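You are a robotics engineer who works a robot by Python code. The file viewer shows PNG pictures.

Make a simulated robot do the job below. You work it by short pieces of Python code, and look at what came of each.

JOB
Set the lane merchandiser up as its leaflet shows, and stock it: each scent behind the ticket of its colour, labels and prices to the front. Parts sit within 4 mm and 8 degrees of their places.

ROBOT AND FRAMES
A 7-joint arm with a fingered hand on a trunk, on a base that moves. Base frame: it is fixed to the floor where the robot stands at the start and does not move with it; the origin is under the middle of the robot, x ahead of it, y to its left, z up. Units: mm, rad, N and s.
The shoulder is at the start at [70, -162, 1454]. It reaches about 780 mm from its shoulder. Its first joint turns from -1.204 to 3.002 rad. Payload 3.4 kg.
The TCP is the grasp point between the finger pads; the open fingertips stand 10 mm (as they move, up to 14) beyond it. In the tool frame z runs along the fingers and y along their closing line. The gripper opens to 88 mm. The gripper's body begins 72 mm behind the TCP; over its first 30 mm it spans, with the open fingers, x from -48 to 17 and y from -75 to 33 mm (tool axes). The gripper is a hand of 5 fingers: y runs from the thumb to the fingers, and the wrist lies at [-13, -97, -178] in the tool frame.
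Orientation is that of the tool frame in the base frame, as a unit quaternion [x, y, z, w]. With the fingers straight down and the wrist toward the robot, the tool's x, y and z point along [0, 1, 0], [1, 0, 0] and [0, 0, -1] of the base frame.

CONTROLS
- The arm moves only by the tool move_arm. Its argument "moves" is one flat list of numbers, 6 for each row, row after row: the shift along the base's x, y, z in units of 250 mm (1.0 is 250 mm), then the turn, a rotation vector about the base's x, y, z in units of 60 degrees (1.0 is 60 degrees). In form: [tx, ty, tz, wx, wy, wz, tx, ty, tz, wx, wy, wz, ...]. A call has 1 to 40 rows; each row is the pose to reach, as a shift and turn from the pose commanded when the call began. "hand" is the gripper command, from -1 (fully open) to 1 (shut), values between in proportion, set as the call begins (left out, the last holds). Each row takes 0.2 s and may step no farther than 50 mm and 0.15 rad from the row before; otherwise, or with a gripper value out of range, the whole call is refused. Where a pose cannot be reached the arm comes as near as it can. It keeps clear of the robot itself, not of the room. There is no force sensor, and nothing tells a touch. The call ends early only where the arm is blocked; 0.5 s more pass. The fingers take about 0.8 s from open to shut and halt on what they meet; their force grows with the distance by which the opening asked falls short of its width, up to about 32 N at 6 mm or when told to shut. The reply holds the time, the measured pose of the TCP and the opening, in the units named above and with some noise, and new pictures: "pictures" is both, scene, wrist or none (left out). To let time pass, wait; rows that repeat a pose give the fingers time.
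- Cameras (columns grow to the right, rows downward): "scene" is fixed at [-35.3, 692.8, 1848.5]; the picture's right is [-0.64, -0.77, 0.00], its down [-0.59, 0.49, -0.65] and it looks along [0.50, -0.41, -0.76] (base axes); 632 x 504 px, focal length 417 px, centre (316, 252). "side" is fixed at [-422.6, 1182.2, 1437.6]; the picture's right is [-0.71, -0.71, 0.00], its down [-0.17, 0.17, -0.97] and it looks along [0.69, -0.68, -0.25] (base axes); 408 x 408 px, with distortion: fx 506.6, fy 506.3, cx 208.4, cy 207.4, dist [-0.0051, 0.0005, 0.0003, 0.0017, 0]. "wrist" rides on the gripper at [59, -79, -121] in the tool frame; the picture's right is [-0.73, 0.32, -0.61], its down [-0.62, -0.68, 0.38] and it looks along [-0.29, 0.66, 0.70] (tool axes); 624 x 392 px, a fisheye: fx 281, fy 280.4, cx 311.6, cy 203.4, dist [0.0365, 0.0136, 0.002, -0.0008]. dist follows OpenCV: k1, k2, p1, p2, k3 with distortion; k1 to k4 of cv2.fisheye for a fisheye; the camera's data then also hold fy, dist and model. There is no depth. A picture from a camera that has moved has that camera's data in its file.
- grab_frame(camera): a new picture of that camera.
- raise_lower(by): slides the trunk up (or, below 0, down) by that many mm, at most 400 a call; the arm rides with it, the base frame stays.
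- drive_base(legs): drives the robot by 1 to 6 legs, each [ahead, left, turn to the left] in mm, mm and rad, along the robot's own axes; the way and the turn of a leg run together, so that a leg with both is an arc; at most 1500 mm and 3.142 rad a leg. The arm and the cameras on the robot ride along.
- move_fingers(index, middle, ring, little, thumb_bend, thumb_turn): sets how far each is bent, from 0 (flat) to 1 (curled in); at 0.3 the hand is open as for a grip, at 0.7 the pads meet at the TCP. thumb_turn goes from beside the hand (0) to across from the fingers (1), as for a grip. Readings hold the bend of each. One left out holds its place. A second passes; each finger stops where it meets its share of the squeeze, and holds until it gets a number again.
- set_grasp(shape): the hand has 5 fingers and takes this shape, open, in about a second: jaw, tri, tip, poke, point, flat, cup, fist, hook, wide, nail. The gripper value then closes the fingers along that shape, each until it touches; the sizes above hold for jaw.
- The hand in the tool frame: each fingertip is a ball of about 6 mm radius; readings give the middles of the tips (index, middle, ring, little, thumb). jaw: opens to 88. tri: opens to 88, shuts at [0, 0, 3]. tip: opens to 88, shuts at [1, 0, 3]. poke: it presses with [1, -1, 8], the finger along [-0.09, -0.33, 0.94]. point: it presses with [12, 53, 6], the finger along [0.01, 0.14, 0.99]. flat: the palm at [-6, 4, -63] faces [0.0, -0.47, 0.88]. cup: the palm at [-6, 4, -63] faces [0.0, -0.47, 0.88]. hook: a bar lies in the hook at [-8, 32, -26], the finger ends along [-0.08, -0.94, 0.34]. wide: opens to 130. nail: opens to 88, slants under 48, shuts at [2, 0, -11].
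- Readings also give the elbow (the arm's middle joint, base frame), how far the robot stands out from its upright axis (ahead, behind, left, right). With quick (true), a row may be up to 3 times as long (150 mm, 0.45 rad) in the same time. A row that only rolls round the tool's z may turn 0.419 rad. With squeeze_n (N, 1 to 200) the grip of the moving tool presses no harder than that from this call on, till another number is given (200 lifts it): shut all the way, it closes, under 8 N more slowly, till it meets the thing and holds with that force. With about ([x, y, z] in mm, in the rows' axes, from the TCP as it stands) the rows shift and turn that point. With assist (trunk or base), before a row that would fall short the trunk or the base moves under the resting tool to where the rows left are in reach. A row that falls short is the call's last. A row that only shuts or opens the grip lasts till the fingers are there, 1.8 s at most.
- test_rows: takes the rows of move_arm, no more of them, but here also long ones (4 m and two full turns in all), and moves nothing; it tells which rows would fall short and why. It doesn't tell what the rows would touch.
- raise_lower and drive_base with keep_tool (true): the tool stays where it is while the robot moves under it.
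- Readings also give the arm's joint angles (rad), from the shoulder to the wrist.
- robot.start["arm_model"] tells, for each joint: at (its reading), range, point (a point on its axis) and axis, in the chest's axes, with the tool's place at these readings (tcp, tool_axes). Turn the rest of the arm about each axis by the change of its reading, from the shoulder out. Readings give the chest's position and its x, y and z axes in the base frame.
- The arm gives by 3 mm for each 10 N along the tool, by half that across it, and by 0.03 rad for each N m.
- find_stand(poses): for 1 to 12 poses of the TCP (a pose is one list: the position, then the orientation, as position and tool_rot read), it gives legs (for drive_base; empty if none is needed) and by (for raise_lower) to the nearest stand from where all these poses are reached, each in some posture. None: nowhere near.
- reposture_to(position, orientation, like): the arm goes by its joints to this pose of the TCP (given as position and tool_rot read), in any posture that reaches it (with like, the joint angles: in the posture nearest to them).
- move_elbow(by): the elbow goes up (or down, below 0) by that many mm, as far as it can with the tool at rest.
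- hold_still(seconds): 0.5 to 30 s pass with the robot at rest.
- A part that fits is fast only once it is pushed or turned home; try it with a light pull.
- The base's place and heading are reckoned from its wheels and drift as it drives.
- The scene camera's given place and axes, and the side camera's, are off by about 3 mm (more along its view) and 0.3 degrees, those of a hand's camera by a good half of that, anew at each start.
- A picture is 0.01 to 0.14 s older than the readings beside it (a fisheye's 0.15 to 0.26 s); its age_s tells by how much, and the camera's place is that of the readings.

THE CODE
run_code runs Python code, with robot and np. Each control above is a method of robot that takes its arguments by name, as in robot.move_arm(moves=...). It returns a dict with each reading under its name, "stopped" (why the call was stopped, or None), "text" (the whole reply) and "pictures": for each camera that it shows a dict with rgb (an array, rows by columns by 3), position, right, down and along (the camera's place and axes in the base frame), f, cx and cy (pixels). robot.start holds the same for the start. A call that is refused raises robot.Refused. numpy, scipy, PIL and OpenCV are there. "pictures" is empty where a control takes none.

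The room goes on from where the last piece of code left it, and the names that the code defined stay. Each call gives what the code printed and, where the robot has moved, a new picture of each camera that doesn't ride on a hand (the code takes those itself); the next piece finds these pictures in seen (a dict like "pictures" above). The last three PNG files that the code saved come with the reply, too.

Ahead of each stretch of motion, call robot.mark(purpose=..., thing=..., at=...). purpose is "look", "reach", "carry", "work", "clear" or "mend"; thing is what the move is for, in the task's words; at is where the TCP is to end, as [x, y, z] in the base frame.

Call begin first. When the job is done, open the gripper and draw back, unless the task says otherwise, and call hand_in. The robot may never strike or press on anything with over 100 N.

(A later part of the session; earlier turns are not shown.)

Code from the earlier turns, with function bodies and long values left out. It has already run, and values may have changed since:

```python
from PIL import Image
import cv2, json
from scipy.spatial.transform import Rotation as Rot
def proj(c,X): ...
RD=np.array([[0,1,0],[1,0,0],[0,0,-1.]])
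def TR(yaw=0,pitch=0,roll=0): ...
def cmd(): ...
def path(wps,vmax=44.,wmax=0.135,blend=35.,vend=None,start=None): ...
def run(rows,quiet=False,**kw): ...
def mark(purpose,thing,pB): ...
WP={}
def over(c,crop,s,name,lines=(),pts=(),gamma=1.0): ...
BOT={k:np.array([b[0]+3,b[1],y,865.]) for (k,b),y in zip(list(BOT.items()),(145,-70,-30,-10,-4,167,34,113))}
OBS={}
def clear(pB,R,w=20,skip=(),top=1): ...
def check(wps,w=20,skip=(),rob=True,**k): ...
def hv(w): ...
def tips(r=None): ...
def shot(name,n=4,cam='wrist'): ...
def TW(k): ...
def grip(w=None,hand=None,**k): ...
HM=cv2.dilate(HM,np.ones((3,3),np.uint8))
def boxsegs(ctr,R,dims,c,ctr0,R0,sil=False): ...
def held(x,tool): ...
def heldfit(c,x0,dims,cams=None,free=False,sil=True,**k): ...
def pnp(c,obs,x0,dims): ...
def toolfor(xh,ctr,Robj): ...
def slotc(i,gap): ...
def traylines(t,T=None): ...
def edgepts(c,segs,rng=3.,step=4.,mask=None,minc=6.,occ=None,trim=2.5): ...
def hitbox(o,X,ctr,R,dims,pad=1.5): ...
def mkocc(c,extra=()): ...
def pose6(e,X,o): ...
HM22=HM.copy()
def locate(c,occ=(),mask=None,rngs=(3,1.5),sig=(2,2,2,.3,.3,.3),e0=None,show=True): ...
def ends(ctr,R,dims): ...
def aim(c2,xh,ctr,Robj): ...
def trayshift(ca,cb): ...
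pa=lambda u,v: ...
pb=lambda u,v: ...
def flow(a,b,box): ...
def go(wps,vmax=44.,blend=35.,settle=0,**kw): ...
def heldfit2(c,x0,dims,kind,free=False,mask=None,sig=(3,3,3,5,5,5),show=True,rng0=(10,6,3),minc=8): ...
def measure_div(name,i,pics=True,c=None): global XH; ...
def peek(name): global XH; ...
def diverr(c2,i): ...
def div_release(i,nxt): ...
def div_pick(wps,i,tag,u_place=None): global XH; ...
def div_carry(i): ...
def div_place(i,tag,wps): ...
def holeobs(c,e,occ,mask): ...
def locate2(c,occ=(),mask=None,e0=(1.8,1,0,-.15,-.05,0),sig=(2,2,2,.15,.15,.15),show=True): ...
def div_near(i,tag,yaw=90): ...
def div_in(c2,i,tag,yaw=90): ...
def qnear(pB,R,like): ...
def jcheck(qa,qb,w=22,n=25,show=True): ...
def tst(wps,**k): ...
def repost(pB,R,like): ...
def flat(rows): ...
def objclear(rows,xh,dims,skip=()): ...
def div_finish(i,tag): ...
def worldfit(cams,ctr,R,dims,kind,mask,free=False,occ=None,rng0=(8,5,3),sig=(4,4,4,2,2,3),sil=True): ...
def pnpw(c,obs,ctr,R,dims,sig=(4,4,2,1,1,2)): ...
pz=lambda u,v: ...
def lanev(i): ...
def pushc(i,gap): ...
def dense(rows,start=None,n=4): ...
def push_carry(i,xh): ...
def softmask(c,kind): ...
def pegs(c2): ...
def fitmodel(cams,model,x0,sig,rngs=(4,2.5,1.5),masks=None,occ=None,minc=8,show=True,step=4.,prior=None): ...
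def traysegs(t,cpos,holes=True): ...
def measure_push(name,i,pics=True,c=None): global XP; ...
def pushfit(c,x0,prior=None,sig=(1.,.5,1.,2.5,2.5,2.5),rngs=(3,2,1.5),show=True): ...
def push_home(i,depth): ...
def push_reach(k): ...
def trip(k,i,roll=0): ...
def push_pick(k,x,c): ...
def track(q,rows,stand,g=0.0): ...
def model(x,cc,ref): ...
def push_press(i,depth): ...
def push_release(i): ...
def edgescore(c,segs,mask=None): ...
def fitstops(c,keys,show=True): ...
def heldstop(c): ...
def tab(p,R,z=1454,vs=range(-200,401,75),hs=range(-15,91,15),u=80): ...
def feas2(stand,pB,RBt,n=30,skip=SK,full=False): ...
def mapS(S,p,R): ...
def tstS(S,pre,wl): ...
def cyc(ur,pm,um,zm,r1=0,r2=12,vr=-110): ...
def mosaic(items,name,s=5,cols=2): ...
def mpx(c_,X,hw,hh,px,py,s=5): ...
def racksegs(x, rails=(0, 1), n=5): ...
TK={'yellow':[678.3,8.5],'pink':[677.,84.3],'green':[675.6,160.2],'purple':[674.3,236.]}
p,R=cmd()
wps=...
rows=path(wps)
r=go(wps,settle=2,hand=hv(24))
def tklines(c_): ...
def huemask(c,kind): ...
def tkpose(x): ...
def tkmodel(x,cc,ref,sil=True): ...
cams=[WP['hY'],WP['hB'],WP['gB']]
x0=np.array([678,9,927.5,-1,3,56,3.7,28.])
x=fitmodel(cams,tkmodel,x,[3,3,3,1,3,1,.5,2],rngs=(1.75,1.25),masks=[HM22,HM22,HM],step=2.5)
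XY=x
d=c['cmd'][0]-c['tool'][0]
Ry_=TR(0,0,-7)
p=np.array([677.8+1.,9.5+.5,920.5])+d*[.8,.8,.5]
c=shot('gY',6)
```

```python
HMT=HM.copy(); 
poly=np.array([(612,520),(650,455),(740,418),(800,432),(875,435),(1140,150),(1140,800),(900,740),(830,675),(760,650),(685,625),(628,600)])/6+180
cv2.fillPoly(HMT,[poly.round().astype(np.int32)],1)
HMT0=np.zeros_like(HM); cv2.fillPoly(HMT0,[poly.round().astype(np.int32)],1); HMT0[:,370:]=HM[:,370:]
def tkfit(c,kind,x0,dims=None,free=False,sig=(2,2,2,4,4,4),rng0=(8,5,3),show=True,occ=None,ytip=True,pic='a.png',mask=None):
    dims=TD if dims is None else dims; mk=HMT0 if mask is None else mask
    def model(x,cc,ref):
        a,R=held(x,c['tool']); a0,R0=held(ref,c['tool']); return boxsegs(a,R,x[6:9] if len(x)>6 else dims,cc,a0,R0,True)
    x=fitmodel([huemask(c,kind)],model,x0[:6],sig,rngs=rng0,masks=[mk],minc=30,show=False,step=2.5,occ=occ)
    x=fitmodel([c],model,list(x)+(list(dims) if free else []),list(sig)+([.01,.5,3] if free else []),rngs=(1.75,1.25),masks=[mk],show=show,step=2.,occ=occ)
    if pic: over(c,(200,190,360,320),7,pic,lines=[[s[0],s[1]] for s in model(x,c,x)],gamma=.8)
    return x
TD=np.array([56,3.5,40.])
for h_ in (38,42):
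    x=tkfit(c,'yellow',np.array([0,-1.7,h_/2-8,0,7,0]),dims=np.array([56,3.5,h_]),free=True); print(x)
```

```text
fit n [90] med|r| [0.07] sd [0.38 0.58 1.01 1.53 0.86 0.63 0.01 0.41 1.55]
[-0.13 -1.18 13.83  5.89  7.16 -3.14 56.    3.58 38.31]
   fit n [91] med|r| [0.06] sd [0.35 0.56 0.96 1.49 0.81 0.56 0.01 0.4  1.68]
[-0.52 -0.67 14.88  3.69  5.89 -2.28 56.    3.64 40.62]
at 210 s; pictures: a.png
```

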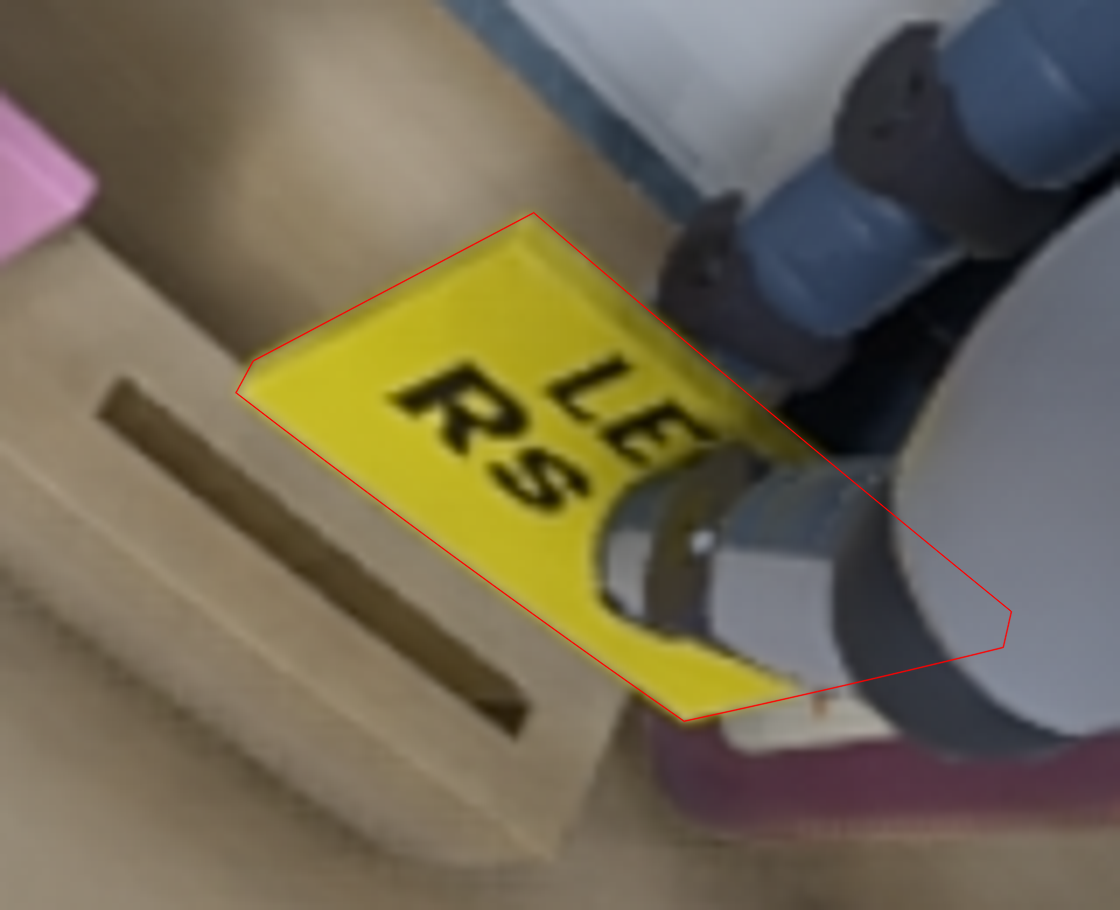

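```python
def rect(c_,ctr,R,dims,s=8,pad=4,H=46):
    xs=np.arange(-dims[0]/2-pad,dims[0]/2+pad,1/s); zs=np.arange(-pad,H+pad,1/s); X,Z=np.meshgrid(xs,zs)
    P_=np.stack([-X,np.full_like(X,-dims[1]/2),Z-dims[2]/2],-1).reshape(-1,3)@R.T+ctr
    uv=proj(c_,P_).reshape(X.shape+(2,)).astype(np.float32)
    im=cv2.remap(np.clip(c_['rgb'],0,255).astype(np.float32),uv[...,0],uv[...,1],cv2.INTER_CUBIC); im=(255*(np.clip(im,0,255)/255)**.75).astype(np.uint8)
    for z_ in range(0,H+1,10): im[int((z_+pad)*s),::6]=(255,0,0)
    return im
ims=[rect(WP['hB'],*tkpose(XY)),rect(WP['gB'],*tkpose(XY))]
k1=WP['k1']; xk=fitmodel([huemask(k1,'yellow')],tkmodel,[672,8,928,0,0,56,3.5,30],[8,8,.5,.5,.5,.05,.05,3],rngs=(10,6,3),minc=30,step=2); xk=fitmodel([k1],tkmodel,xk,[8,8,.5,.5,.5,.05,.05,3],rngs=(1.5,1.25),step=2); print(xk)
ims.append(rect(k1,*tkpose(xk)))
for h_ in (38,41,44):
    d_=np.array([56,3.5,h_]); x=tkfit(c,'yellow',np.array([0,-1.7,h_/2-7,0,7,0]),dims=d_,pic=None); print(h_,x); ims.append(rect(c,*held(x,c['tool']),d_))
ims=[i[:430,:508] for i in ims]
Image.fromarray(np.vstack([np.hstack(ims[:3]),np.hstack(ims[3:])])).save('a.png')
```

```text
fit n [83] med|r| [0.21] sd [0.63 0.2  0.45 0.37 0.5  0.05 0.05 0.32]
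   fit n [71] med|r| [0.06] sd [0.66 0.12 0.49 0.24 0.5  0.05 0.05 0.24]
[666.42   7.33 927.44  -0.46  -0.16  55.98   3.49  28.18]
   fit n [90] med|r| [0.06] sd [0.18 0.33 0.56 0.24 0.21 0.17]
38 [-0.03 -1.32 13.57  6.28  7.35 -3.28]
   fit n [91] med|r| [0.06] sd [0.18 0.32 0.55 0.21 0.2  0.16]
41 [-0.43 -0.8  14.69  3.44  5.73 -2.18]
   fit n [92] med|r| [0.07] sd [0.18 0.35 0.58 0.2  0.2  0.16]
44 [-0.71 -0.51 15.45  0.96  4.41 -1.3 ]
at 210 s; pictures: a.png
```

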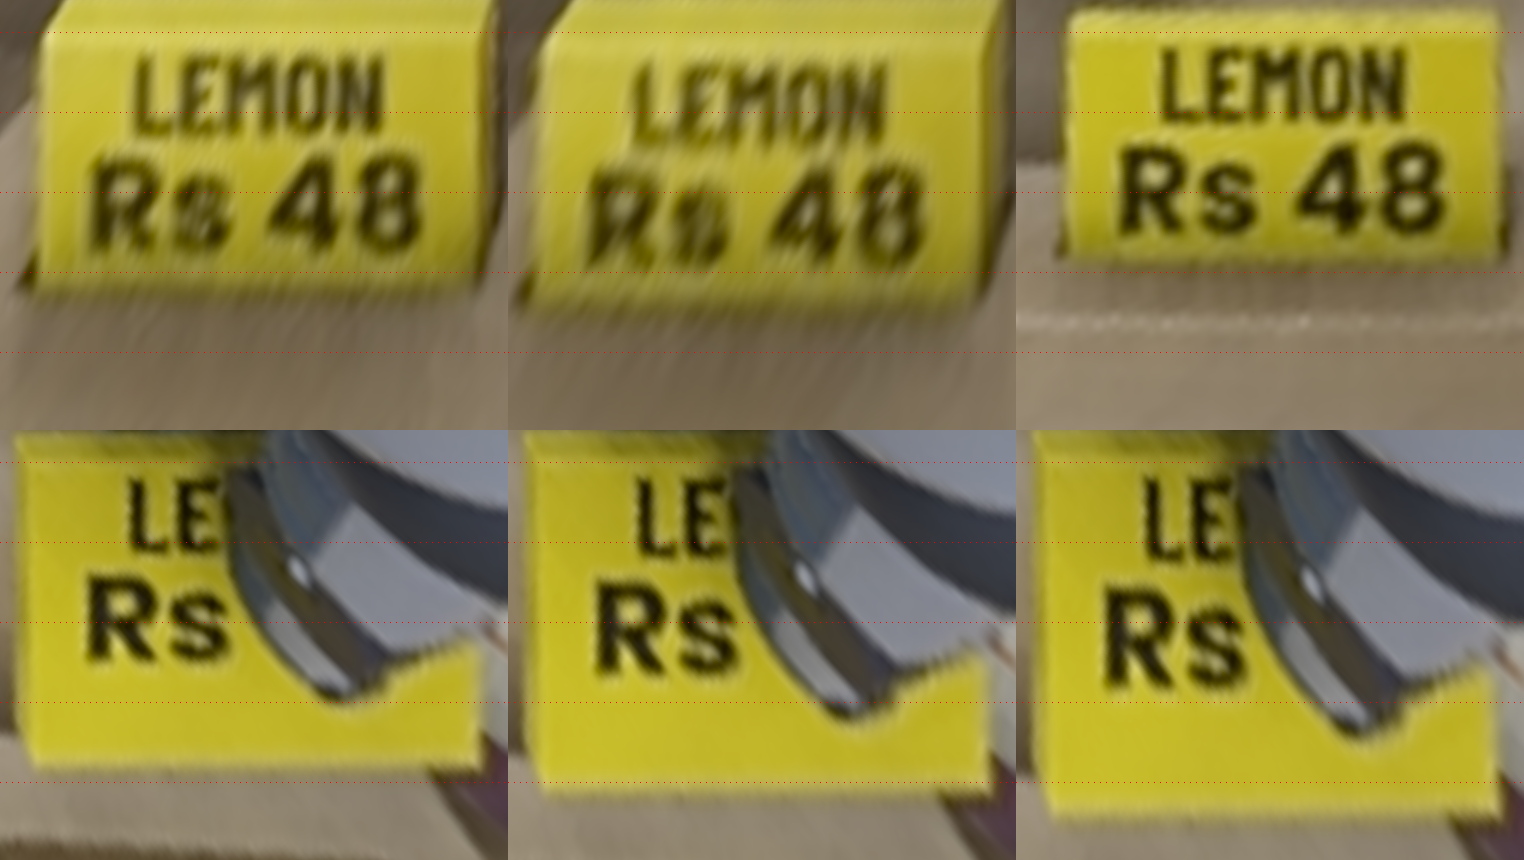

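```python
TD=np.array([56,3.5,38.5])
XT=tkfit(c,'yellow',np.array([0,-1.3,13.7,5.8,7,-3]),pic=None); print(XT)
RK=np.array([534.7,-110.6,881,0,20,5,40.3,100,20.])
def rackc(gap,i=0): return np.array([RK[0],RK[1]-i*RK[6],RK[2]+gap+TD[2]/2])
pt,Rt=toolfor(XT,rackc(12),TR(90)); print(pt)
wps=[([630,5,962],TR(8,3,-7)),([595,-40,958],TR(45,4,-7)),([560,-92,950],TR(75,5,-7)),(pt+[0,0,14],Rt,25),(pt,Rt,14)]
check(wps,w=6,blend=18,rob=False); print(objclear(dense(path(wps,blend=18)),XT,TD))
r,rows=tst(wps+[(pt-[0,0,28],Rt)],blend=18); print(len(rows),r['text'].split('\n')[0]); assert r['text'].startswith('every')
mark('carry','ticket',pt-[0,0,26])
r=go(wps,blend=18,settle=2); tips()
c=shot('rY1',6); XT=tkfit(c,'yellow',XT,rng0=(5,3),pic=None); print(XT)
ctr,R=held(XT,c['tool'])
over(c,(120,170,380,370),5,'a.png',lines=[[s[0],s[1]] for s in racksegs(RK)]+[([a,b],(0,255,0)) for a,b in boxsegs(ctr,R,TD,c,ctr,R,True)],gamma=.75)
over(c,(0,0,624,392),2,'b.png',gamma=.75)
```

```text
fit n [90] med|r| [0.06] sd [0.18 0.34 0.57 0.24 0.21 0.17]
[-0.12 -1.19 13.83  5.8   7.05 -3.07]
[ 532.91 -110.76  926.02]
rows 16 marg 0.29 j 1 q2min 0.8 qend [-0.58  1.06 -0.34  0.83 -0.16  0.95  0.56] hand (21.2, 'pinkB') arm 98
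(12.0, 'rack')
17 every row is in reach
t 214.8 p [ 532.  -109.3  926.4] err [-0.9  1.5  0.3] rot err [-0.04  0.02  0.08] grip 0.2 stopped None
   q [-0.6   1.06 -0.33  0.85 -0.16  0.93  0.56] elbow [ 379. -161. 1309.] chest [  78.  139. 1455.]
   tips [[7.9, 4.1, 4.4], [-8.3, 5.6, 2.3], [-21.5, -3.6, -54.9], [-31.3, -5.5, -59.1], [-0.3, -7.5, 2.9]] bend [0.69, 0.71, 1.0, 1.0, 0.7, 1.0] w 0.2
   fit n [92] med|r| [0.08] sd [0.17 0.33 0.56 0.22 0.2  0.16]
[ 0.25 -1.32 13.33  3.77  7.3  -3.29]
at 215 s; pictures: scene, side, a.png, b.png
```

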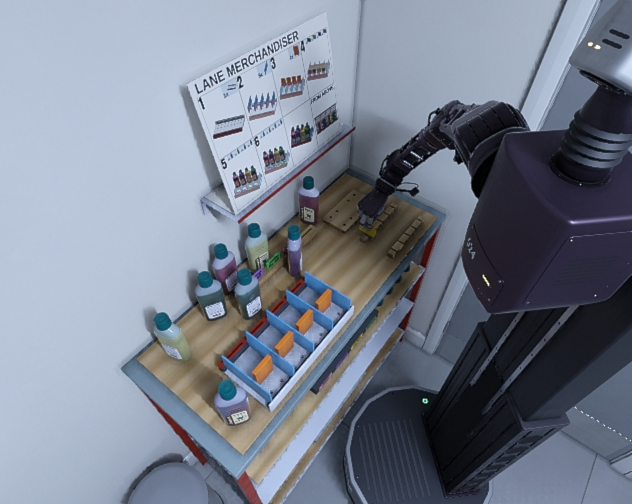

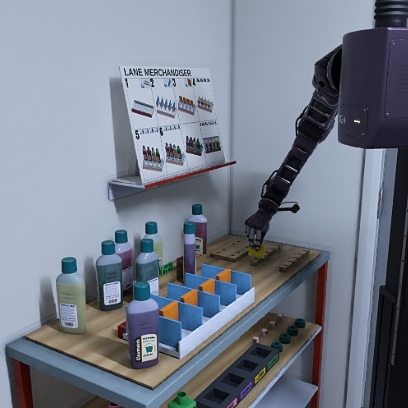

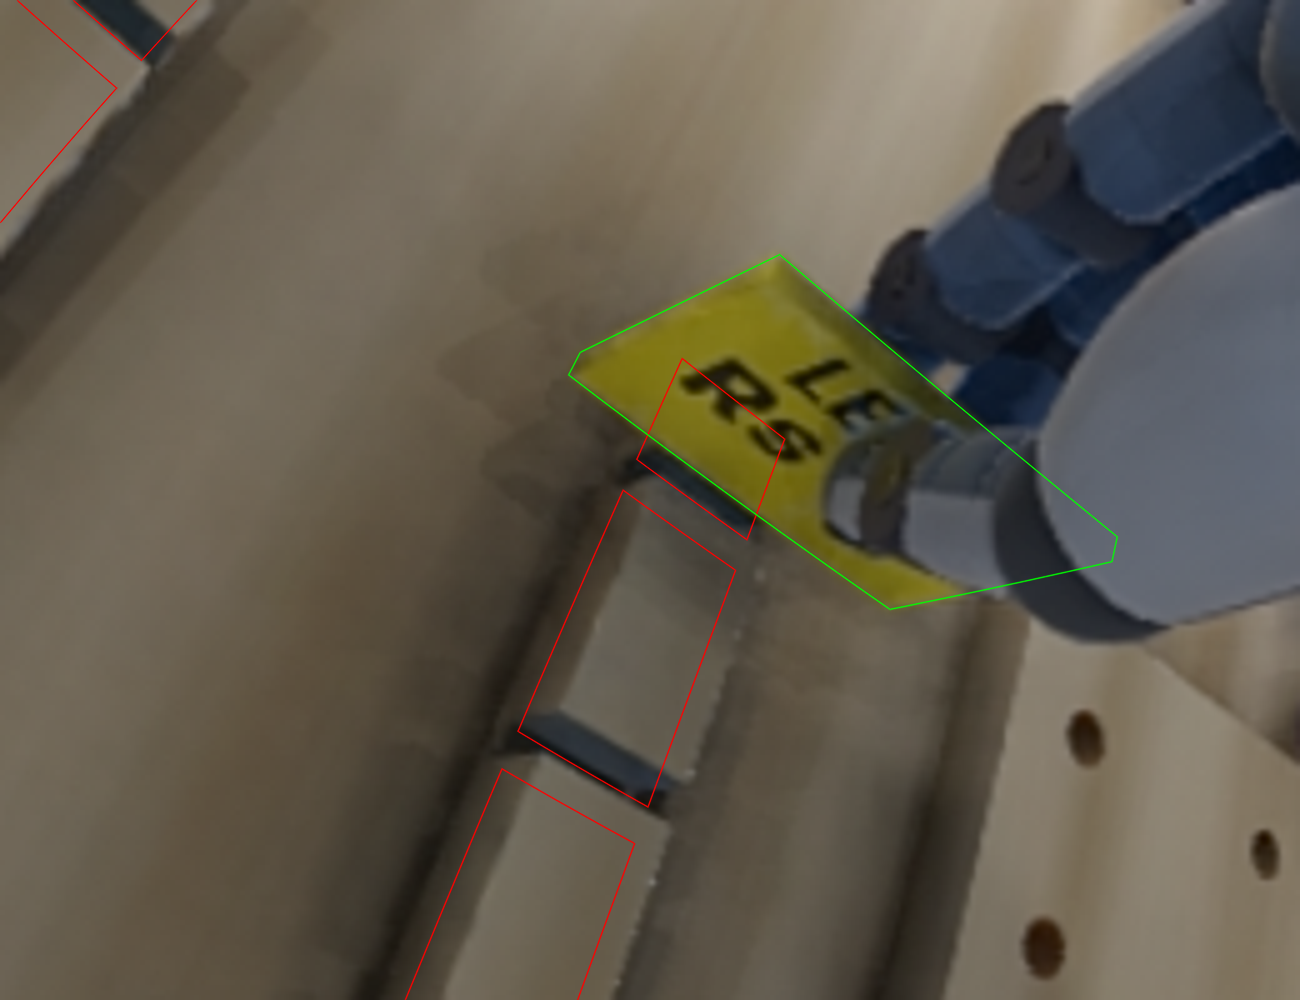

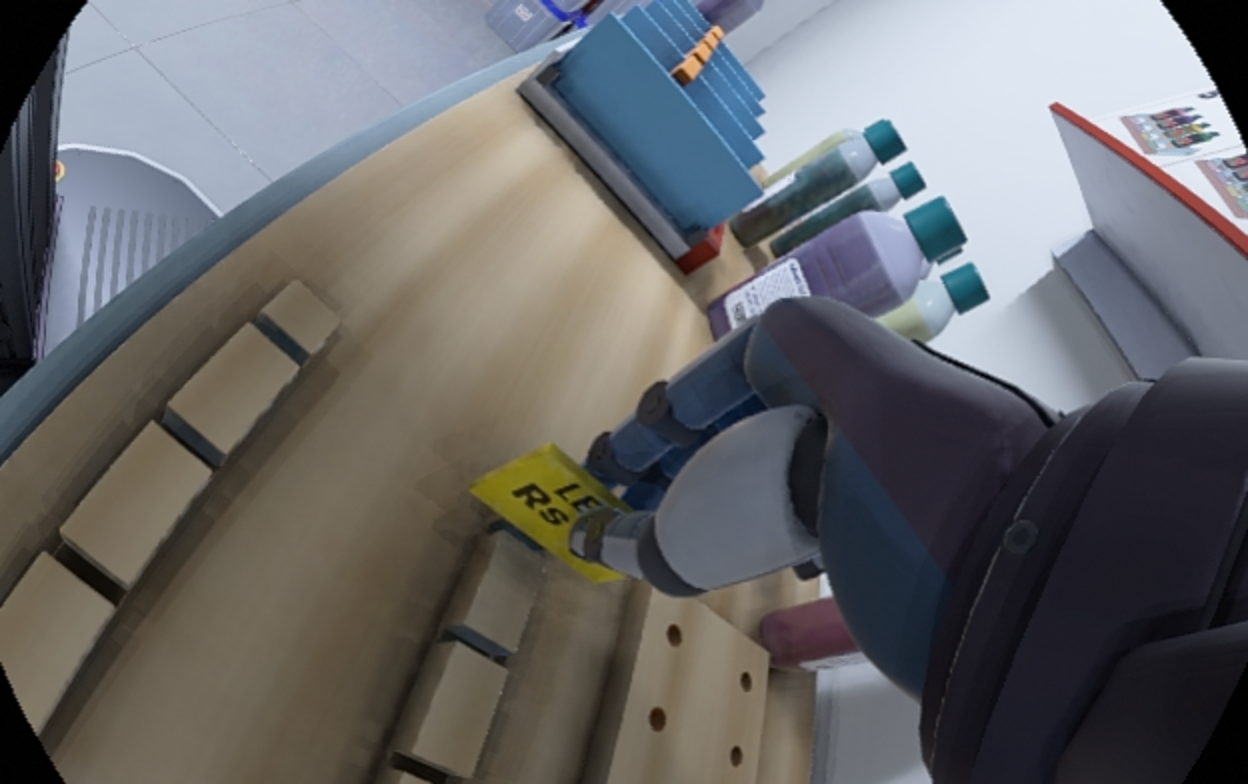

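```python
def rackfit(c,x0,sig=(4,4,3,1,.5,.3,.05,.1,.5),occb=None,grid=True,show=True,mask=None):
    mk=HMT if mask is None else mask
    occ=(lambda cc,X:hitbox(cc['position'],X,*occb,pad=2)) if occb else None
    x=np.array(x0,float)
    if grid:
        vis=lambda S:[s for s in S if all(0<uv[0]<624 and 0<uv[1]<392 for uv in proj(c,np.array(s)))]
        G=[x+np.array([a,b,z_,0,0,0,0,0,0]) for a in np.arange(-6,6.1,1.5) for b in np.arange(-6,6.1,1.5) for z_ in (-3,0,3)]
        idx=[i for i,s in enumerate(racksegs(x)) if vis([s])]
        x=max(G,key=lambda y:edgescore(c,[racksegs(y)[i] for i in idx] if False else [s for i,s in enumerate(racksegs(y)) if i in idx],mk))
    return fitmodel([c],lambda y,cc,ref:racksegs(y),x,sig,rngs=(2.5,1.75,1.25),masks=[mk],step=3,occ=occ,minc=5,show=show,prior=x0)
RK0=np.array([534.7,-110.6,881,0,20,5,40,100,20.])
xr=rackfit(c,RK0,occb=(ctr,R,TD)); print(xr)
xg=rackfit(WP['gC'],RK0); print(xg)
xg2=rackfit(WP['c5'],RK0); print(xg2)
over(c,(0,130,380,392),3.5,'a.png',lines=[[s[0],s[1]] for s in racksegs(xr)]+[([a,b],(0,255,0)) for a,b in boxsegs(ctr,R,TD,c,ctr,R,True)],gamma=.7)
```

```text
fit n [322] med|r| [0.09] sd [0.07 0.08 0.12 0.02 0.04 0.04 0.04 0.08 0.11]
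[ 536.51 -107.51  885.02    0.07   20.06    5.55   39.99  100.01   19.76]
   fit n [220] med|r| [0.07] sd [0.04 0.07 0.31 0.03 0.05 0.06 0.05 0.1  0.1 ]
[ 534.52 -110.74  883.41   -0.01   20.02    5.44   40.    100.     19.76]
   fit n [281] med|r| [0.09] sd [0.04 0.06 0.18 0.03 0.05 0.06 0.04 0.08 0.5 ]
[ 529.34 -110.54  881.41    0.03   20.03    5.34   40.02   99.96   20.  ]
at 215 s; pictures: a.png
```

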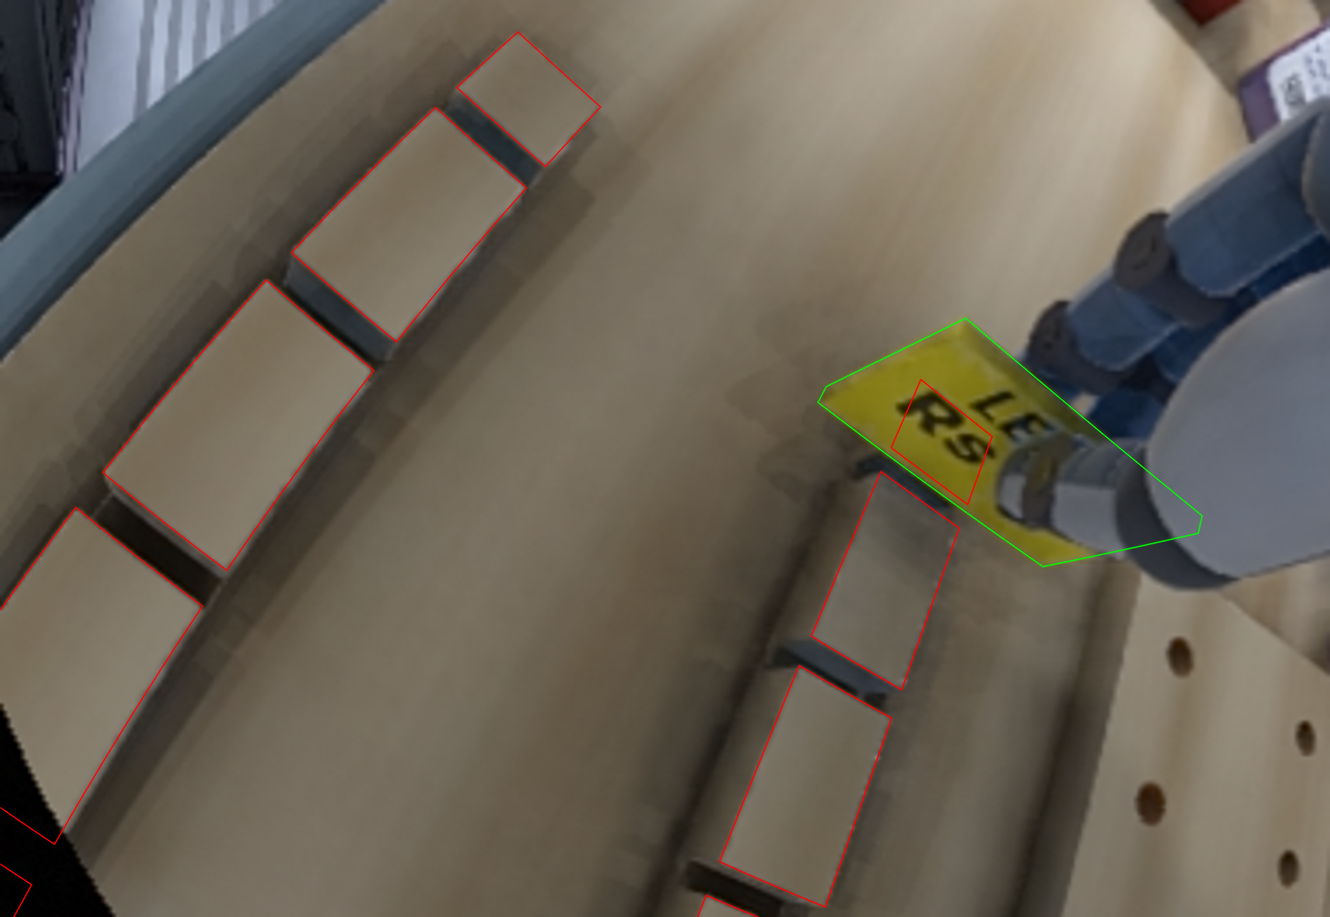

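```python
RK=xr.copy()
def botedge(xh,tool):
    ctr,R=held(xh,tool); return np.array([ctr+R@np.array([s*TD[0]/2,0,TD[2]/2]) for s in (1,0,-1)]),R
def rackmeas(name,kind,i=0,pic=True):
    global XT,RK
    c=shot(name,6); XT=tkfit(c,kind,XT,rng0=(5,3),pic=None,show=False); ctr,R=held(XT,c['tool'])
    RK=rackfit(c,RK,sig=(4,4,3,1,.05,.05,.02,.05,.1),occb=(ctr,R,TD),grid=False,show=False)
    B_,R=botedge(XT,c['tool']); e=B_-[RK[0],RK[1]-40*i,RK[2]]; c['err']=e
    print('   XT',XT,'RK',RK[:4],'\n   edge',e[0],e[1],e[2],'lean',np.degrees(np.arcsin(R[:2,2])).round(1),'tool-cmd',c['tool'][0]-c['cmd'][0])
    if pic: over(c,(170,190,370,350),6,'a.png',lines=[[s[0],s[1]] for s in racksegs(RK)]+[([a,b],(0,255,0)) for a,b in boxsegs(ctr,R,TD,c,ctr,R,True)],gamma=.7)
    return c
print(botedge(XT,c['tool'])[0]-RK[:3])
p,R=aim(c,XT,rackc(3),TR(90+RK[3]))
go([(p+[0,0,3],R,8),(p,R,5)],blend=2,settle=2); tips()
c=rackmeas('rY2','yellow')
```

```text
[[-30.05  -2.48   8.22]
 [ -2.05  -2.28   8.14]
 [ 25.94  -2.08   8.07]]
t 216.0 p [ 533.6 -107.3  921. ] err [-1.2  0.1  0.1] rot err [ 0.03 -0.02 -0.07] grip 0.2 stopped None
   q [-0.6   1.07 -0.34  0.89 -0.17  0.87  0.57] elbow [ 377. -163. 1308.] chest [  78.  139. 1455.]
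   tips [[7.9, 4.1, 4.4], [-8.3, 5.6, 2.3], [-21.5, -3.6, -54.9], [-31.3, -5.5, -59.1], [-0.3, -7.5, 2.9]] bend [0.69, 0.71, 1.0, 1.0, 0.7, 1.0] w 0.2
   XT [ 0.52 -1.63 12.83  3.41  7.61 -3.37] RK [ 535.23 -107.83  884.22    0.06] 
   edge [-28.5   -0.44   4.44] [-0.5  -0.35  4.3 ] [27.5  -0.26  4.16] lean [-0.3  0.4] tool-cmd [-1.09 -0.14 -0.23]
at 216 s; pictures: scene, side, a.png
```

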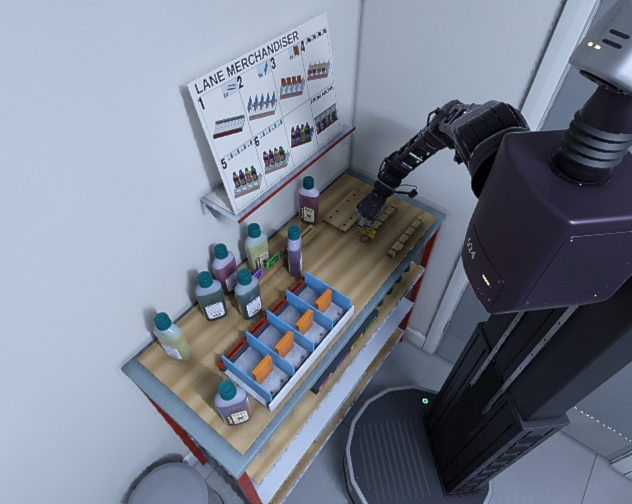

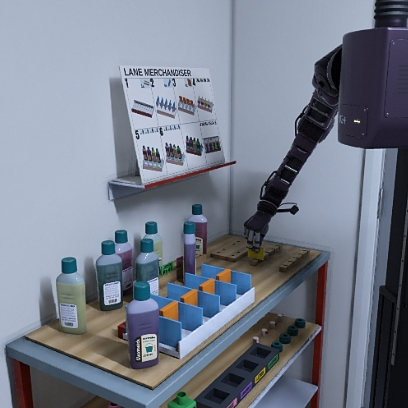

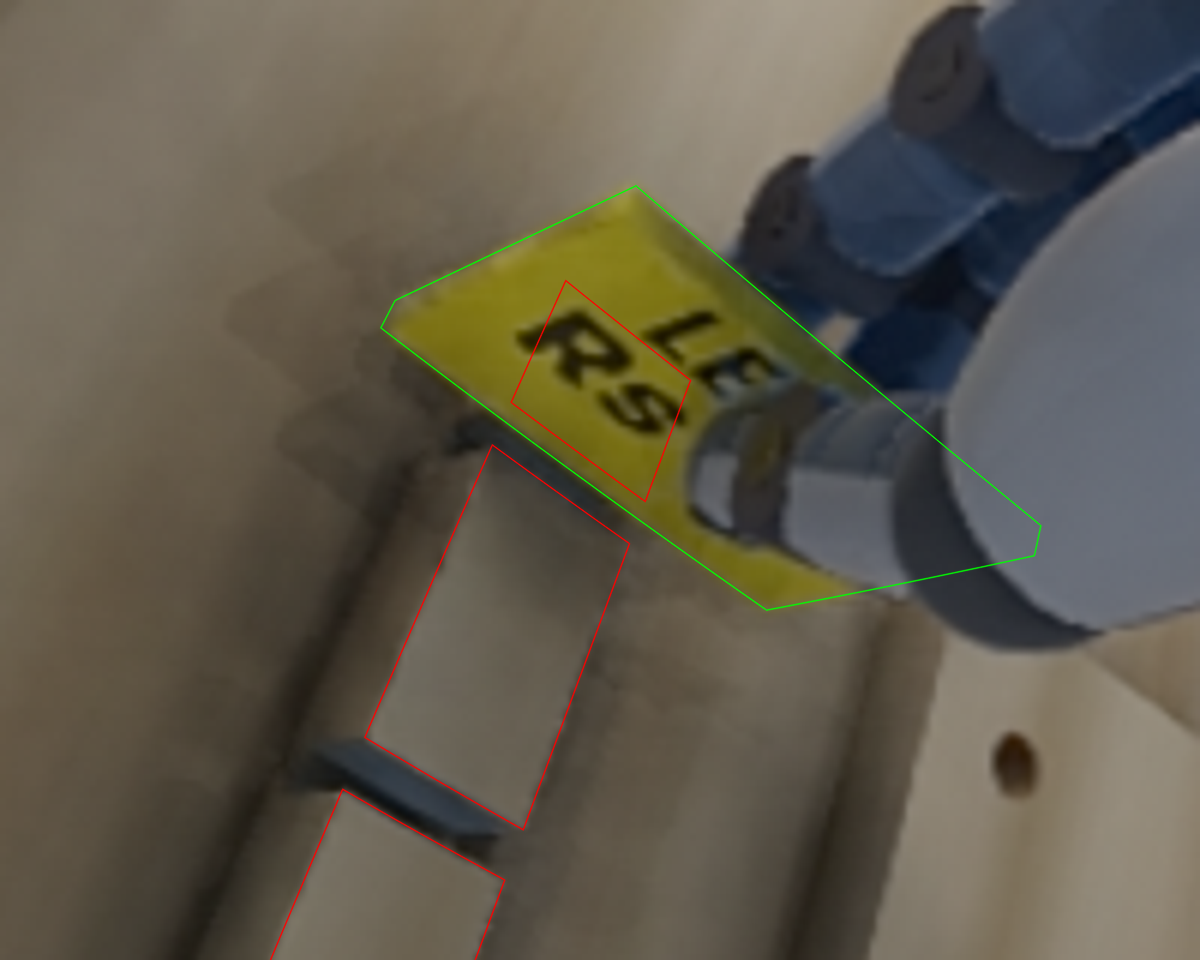

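```python
print([((proj(c,np.array([RK[0]-10,RK[1]-42.7,RK[2]-d_]))-[170,190])*6).round() for d_ in (0,6,8,10,12,14,18)])
p,R=cmd(); p=p+[.4,.2,0]
run([(p-[0,0,d_],R) for d_ in (2.5,5.5,8.5,10.5,10.5)]); tips()
c=rackmeas('rY3','yellow')
```

```text
[array([340., 785.]), array([309., 787.]), array([300., 787.]), array([290., 788.]), array([281., 788.]), array([272., 789.]), array([254., 790.])]
t 217.0 p [ 533.9 -107.   910.8] err [-1.4  0.2  0.4] rot err [ 0.03 -0.02 -0.07] grip 0.2 stopped None
   q [-0.52  1.03 -0.38  0.8  -0.21  0.91  0.57] elbow [ 377. -155. 1295.] chest [  78.  139. 1455.]
   tips [[7.9, 4.1, 4.4], [-8.3, 5.6, 2.3], [-21.5, -3.6, -54.9], [-31.3, -5.5, -59.1], [-0.3, -7.5, 2.9]] bend [0.69, 0.71, 1.0, 1.0, 0.7, 1.0] w 0.2
   XT [ 0.29 -1.15 13.89  4.77  7.56 -3.55] RK [ 535.5  -108.84  882.94    0.08] 
   edge [-27.24   0.11  -6.16] [ 0.76  0.27 -6.36] [28.76  0.44 -6.56] lean [-0.4 -1. ] tool-cmd [-0.28 -0.76 -0.68]
at 217 s; pictures: scene, side, a.png
```

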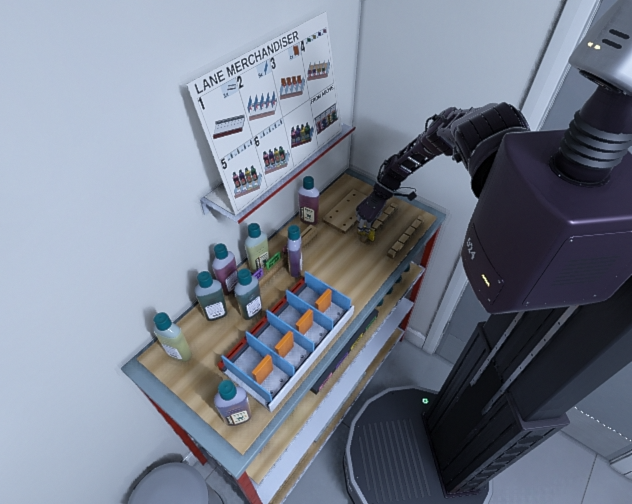

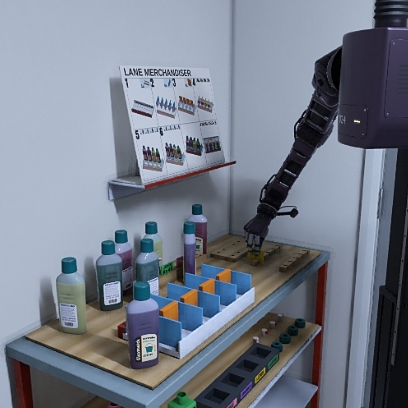

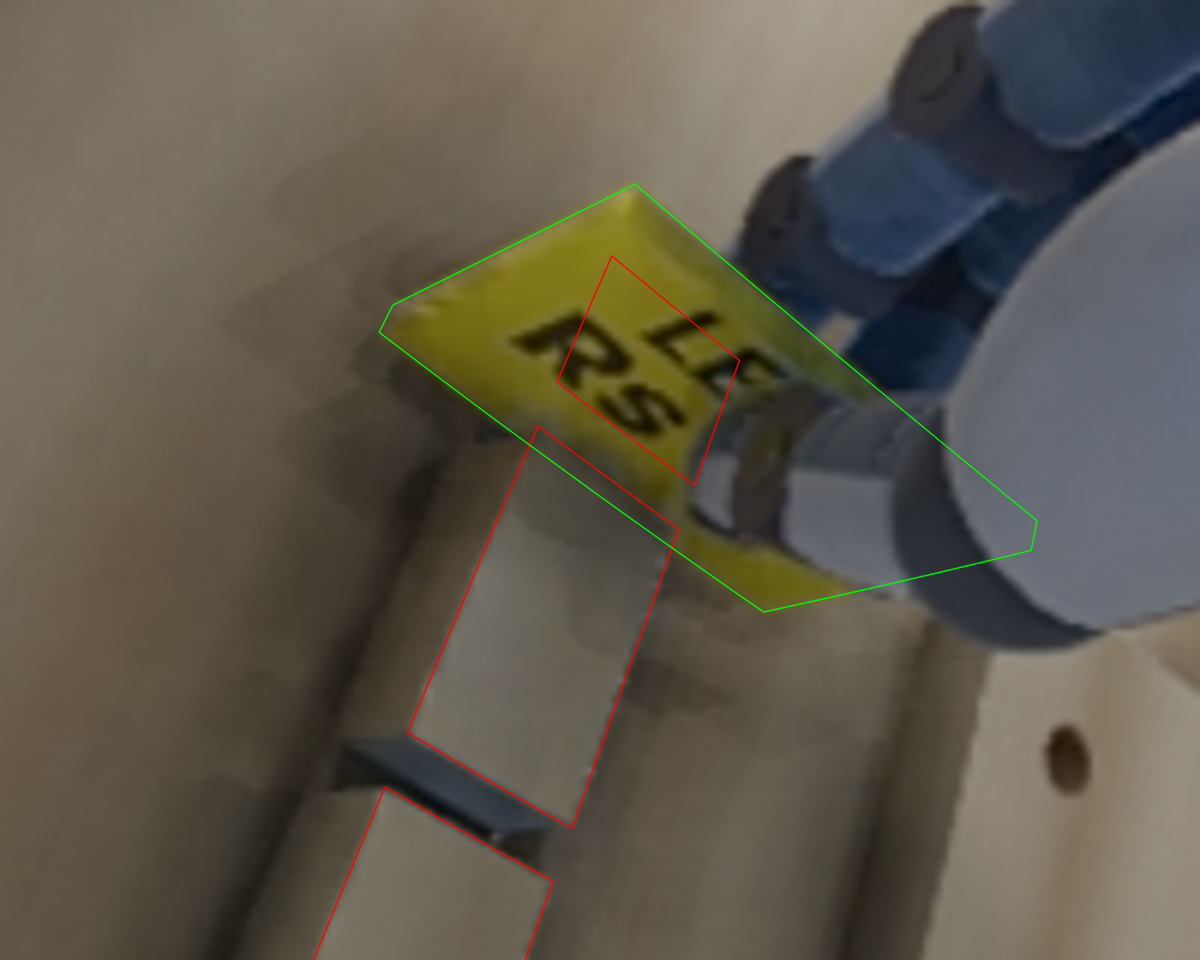

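```python
p,R=cmd()
run([(p-[0,0,d_],R) for d_ in (2,3.5)],quiet=True)
mark('clear','ticket',p+[0,0,30]); grip(26)
c=shot('rY4',4); over(c,(170,190,370,350),6,'a.png',lines=[[s[0],s[1]] for s in racksegs(RK)],gamma=.7)
for i in range(4):
    for off in (-12,0,12):
        print(i,off,[(ro,)+clear([572.75+1,lanev(i)+off,920],TR(0,3,ro),14,skip=('rail',)) for ro in (-10,0,10,20)])
```

```text
tips [[7.1, 19.2, 4.3], [-8.1, 19.6, 2.4], [-20.7, -6.3, -48.0], [-30.5, -6.1, -52.9], [-0.4, -18.9, 2.4]] bend [0.58, 0.58, 0.95, 0.97, 0.59, 1.0] w 24.6
0 -12 [(-10, 2.3, 'purpleB'), (0, -2.9, 'purpleB'), (10, -5.3, 'purpleB'), (20, -5.1, 'purpleB')]
0 0 [(-10, 10.3, 'purpleB'), (0, 3.3, 'purpleB'), (10, -2.5, 'purpleB'), (20, -5.5, 'purpleB')]
0 12 [(-10, 9.1, 'd1'), (0, 12.0, 'purpleB'), (10, 4.2, 'purpleB'), (20, -1.4, 'purpleB')]
1 -12 [(-10, 5.8, 'greenB'), (0, 11.0, 'greenB'), (10, 12.5, 'd1'), (20, 6.3, 'd1')]
1 0 [(-10, 3.1, 'greenB'), (0, 5.4, 'greenB'), (10, 8.7, 'greenB'), (20, 11.1, 'greenB')]
1 12 [(-10, 3.5, 'greenB'), (0, 3.2, 'greenB'), (10, 4.9, 'greenB'), (20, 5.9, 'greenB')]
2 -12 [(-10, 6.8, 'greenB'), (0, 4.5, 'greenB'), (10, 2.8, 'greenB'), (20, 2.9, 'greenB')]
2 0 [(-10, 9.0, 'greenB'), (0, 6.7, 'greenB'), (10, 4.5, 'greenB'), (20, 2.5, 'greenB')]
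2 12 [(-10, 9.1, 'd3'), (0, 8.8, 'greenB'), (10, 6.6, 'greenB'), (20, 4.6, 'greenB')]
3 -12 [(-10, -5.5, 'purpleA'), (0, 14.0, 'purpleA'), (10, 12.5, 'd3'), (20, 6.3, 'd3')]
3 0 [(-10, -14.5, 'purpleA'), (0, 2.9, 'purpleA'), (10, 15.0, 'd3'), (20, 15.4, 'd3')]
3 12 [(-10, -20.0, 'purpleA'), (0, -7.4, 'purpleA'), (10, 15.5, 'purpleA'), (20, 17.8, 'd3')]
at 219 s; pictures: scene, side, a.png
```

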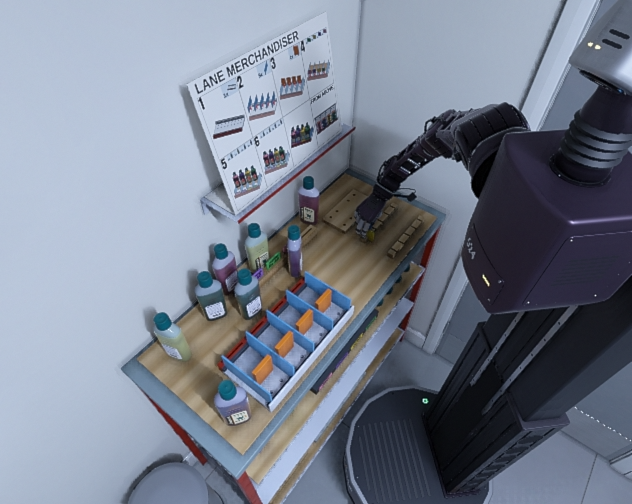

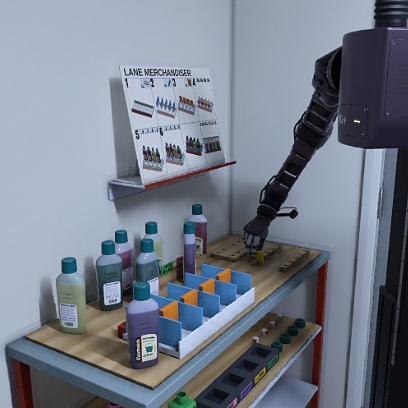

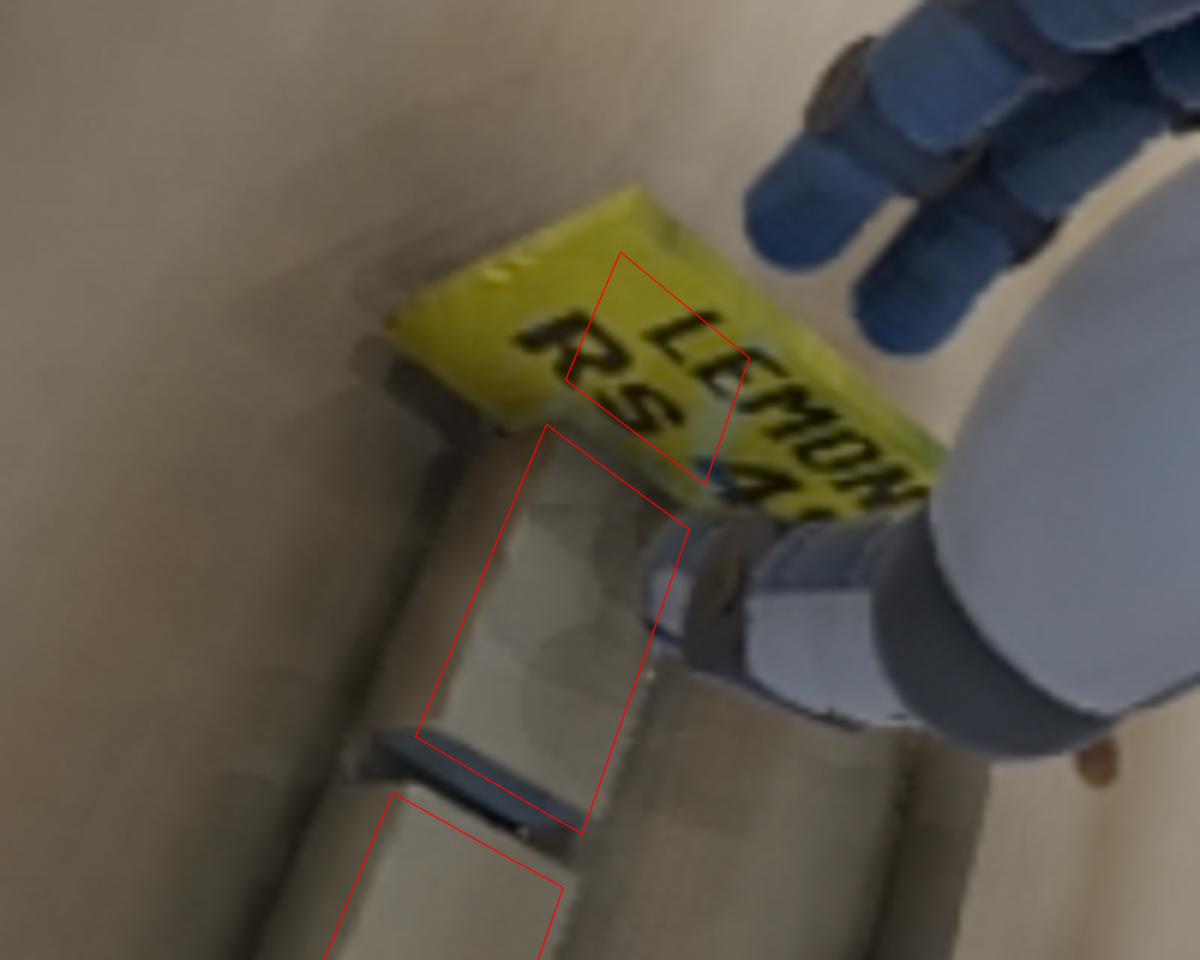

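```python
def botring(b,h,w=66,t=37,n=40,pw=2.6):
    a=np.linspace(0,2*np.pi,n+1); x=t/2*np.sign(np.cos(a))*np.abs(np.cos(a))**(2/pw); y=w/2*np.sign(np.sin(a))*np.abs(np.sin(a))**(2/pw)
    ang=np.radians(b[2]); return np.c_[b[0]+x*np.cos(ang)-y*np.sin(ang),b[1]+x*np.sin(ang)+y*np.cos(ang),np.full(n+1,b[3]+h)]
def botlines(b): return [botring(b,0),botring(b,120),botring(b,150,33,33,pw=2),botring(b,178,33,33,pw=2)]
L=[l for b in BOT.values() for l in botlines(b)]
over(WP['mC1L'],(100,0,624,260),2.6,'a.png',lines=L,gamma=.8); over(WP['mB1L'],(0,0,624,260),2.3,'b.png',lines=L,gamma=.8)
cd=shot('d',6,'side'); uv=proj(cd,np.array([535,-108,895.])); over(cd,(int(uv[0])-25,int(uv[1])-25,int(uv[0])+25,int(uv[1])+20),14,'c.png',gamma=.8)
```

```text
at 219 s; pictures: a.png, b.png, c.png
```

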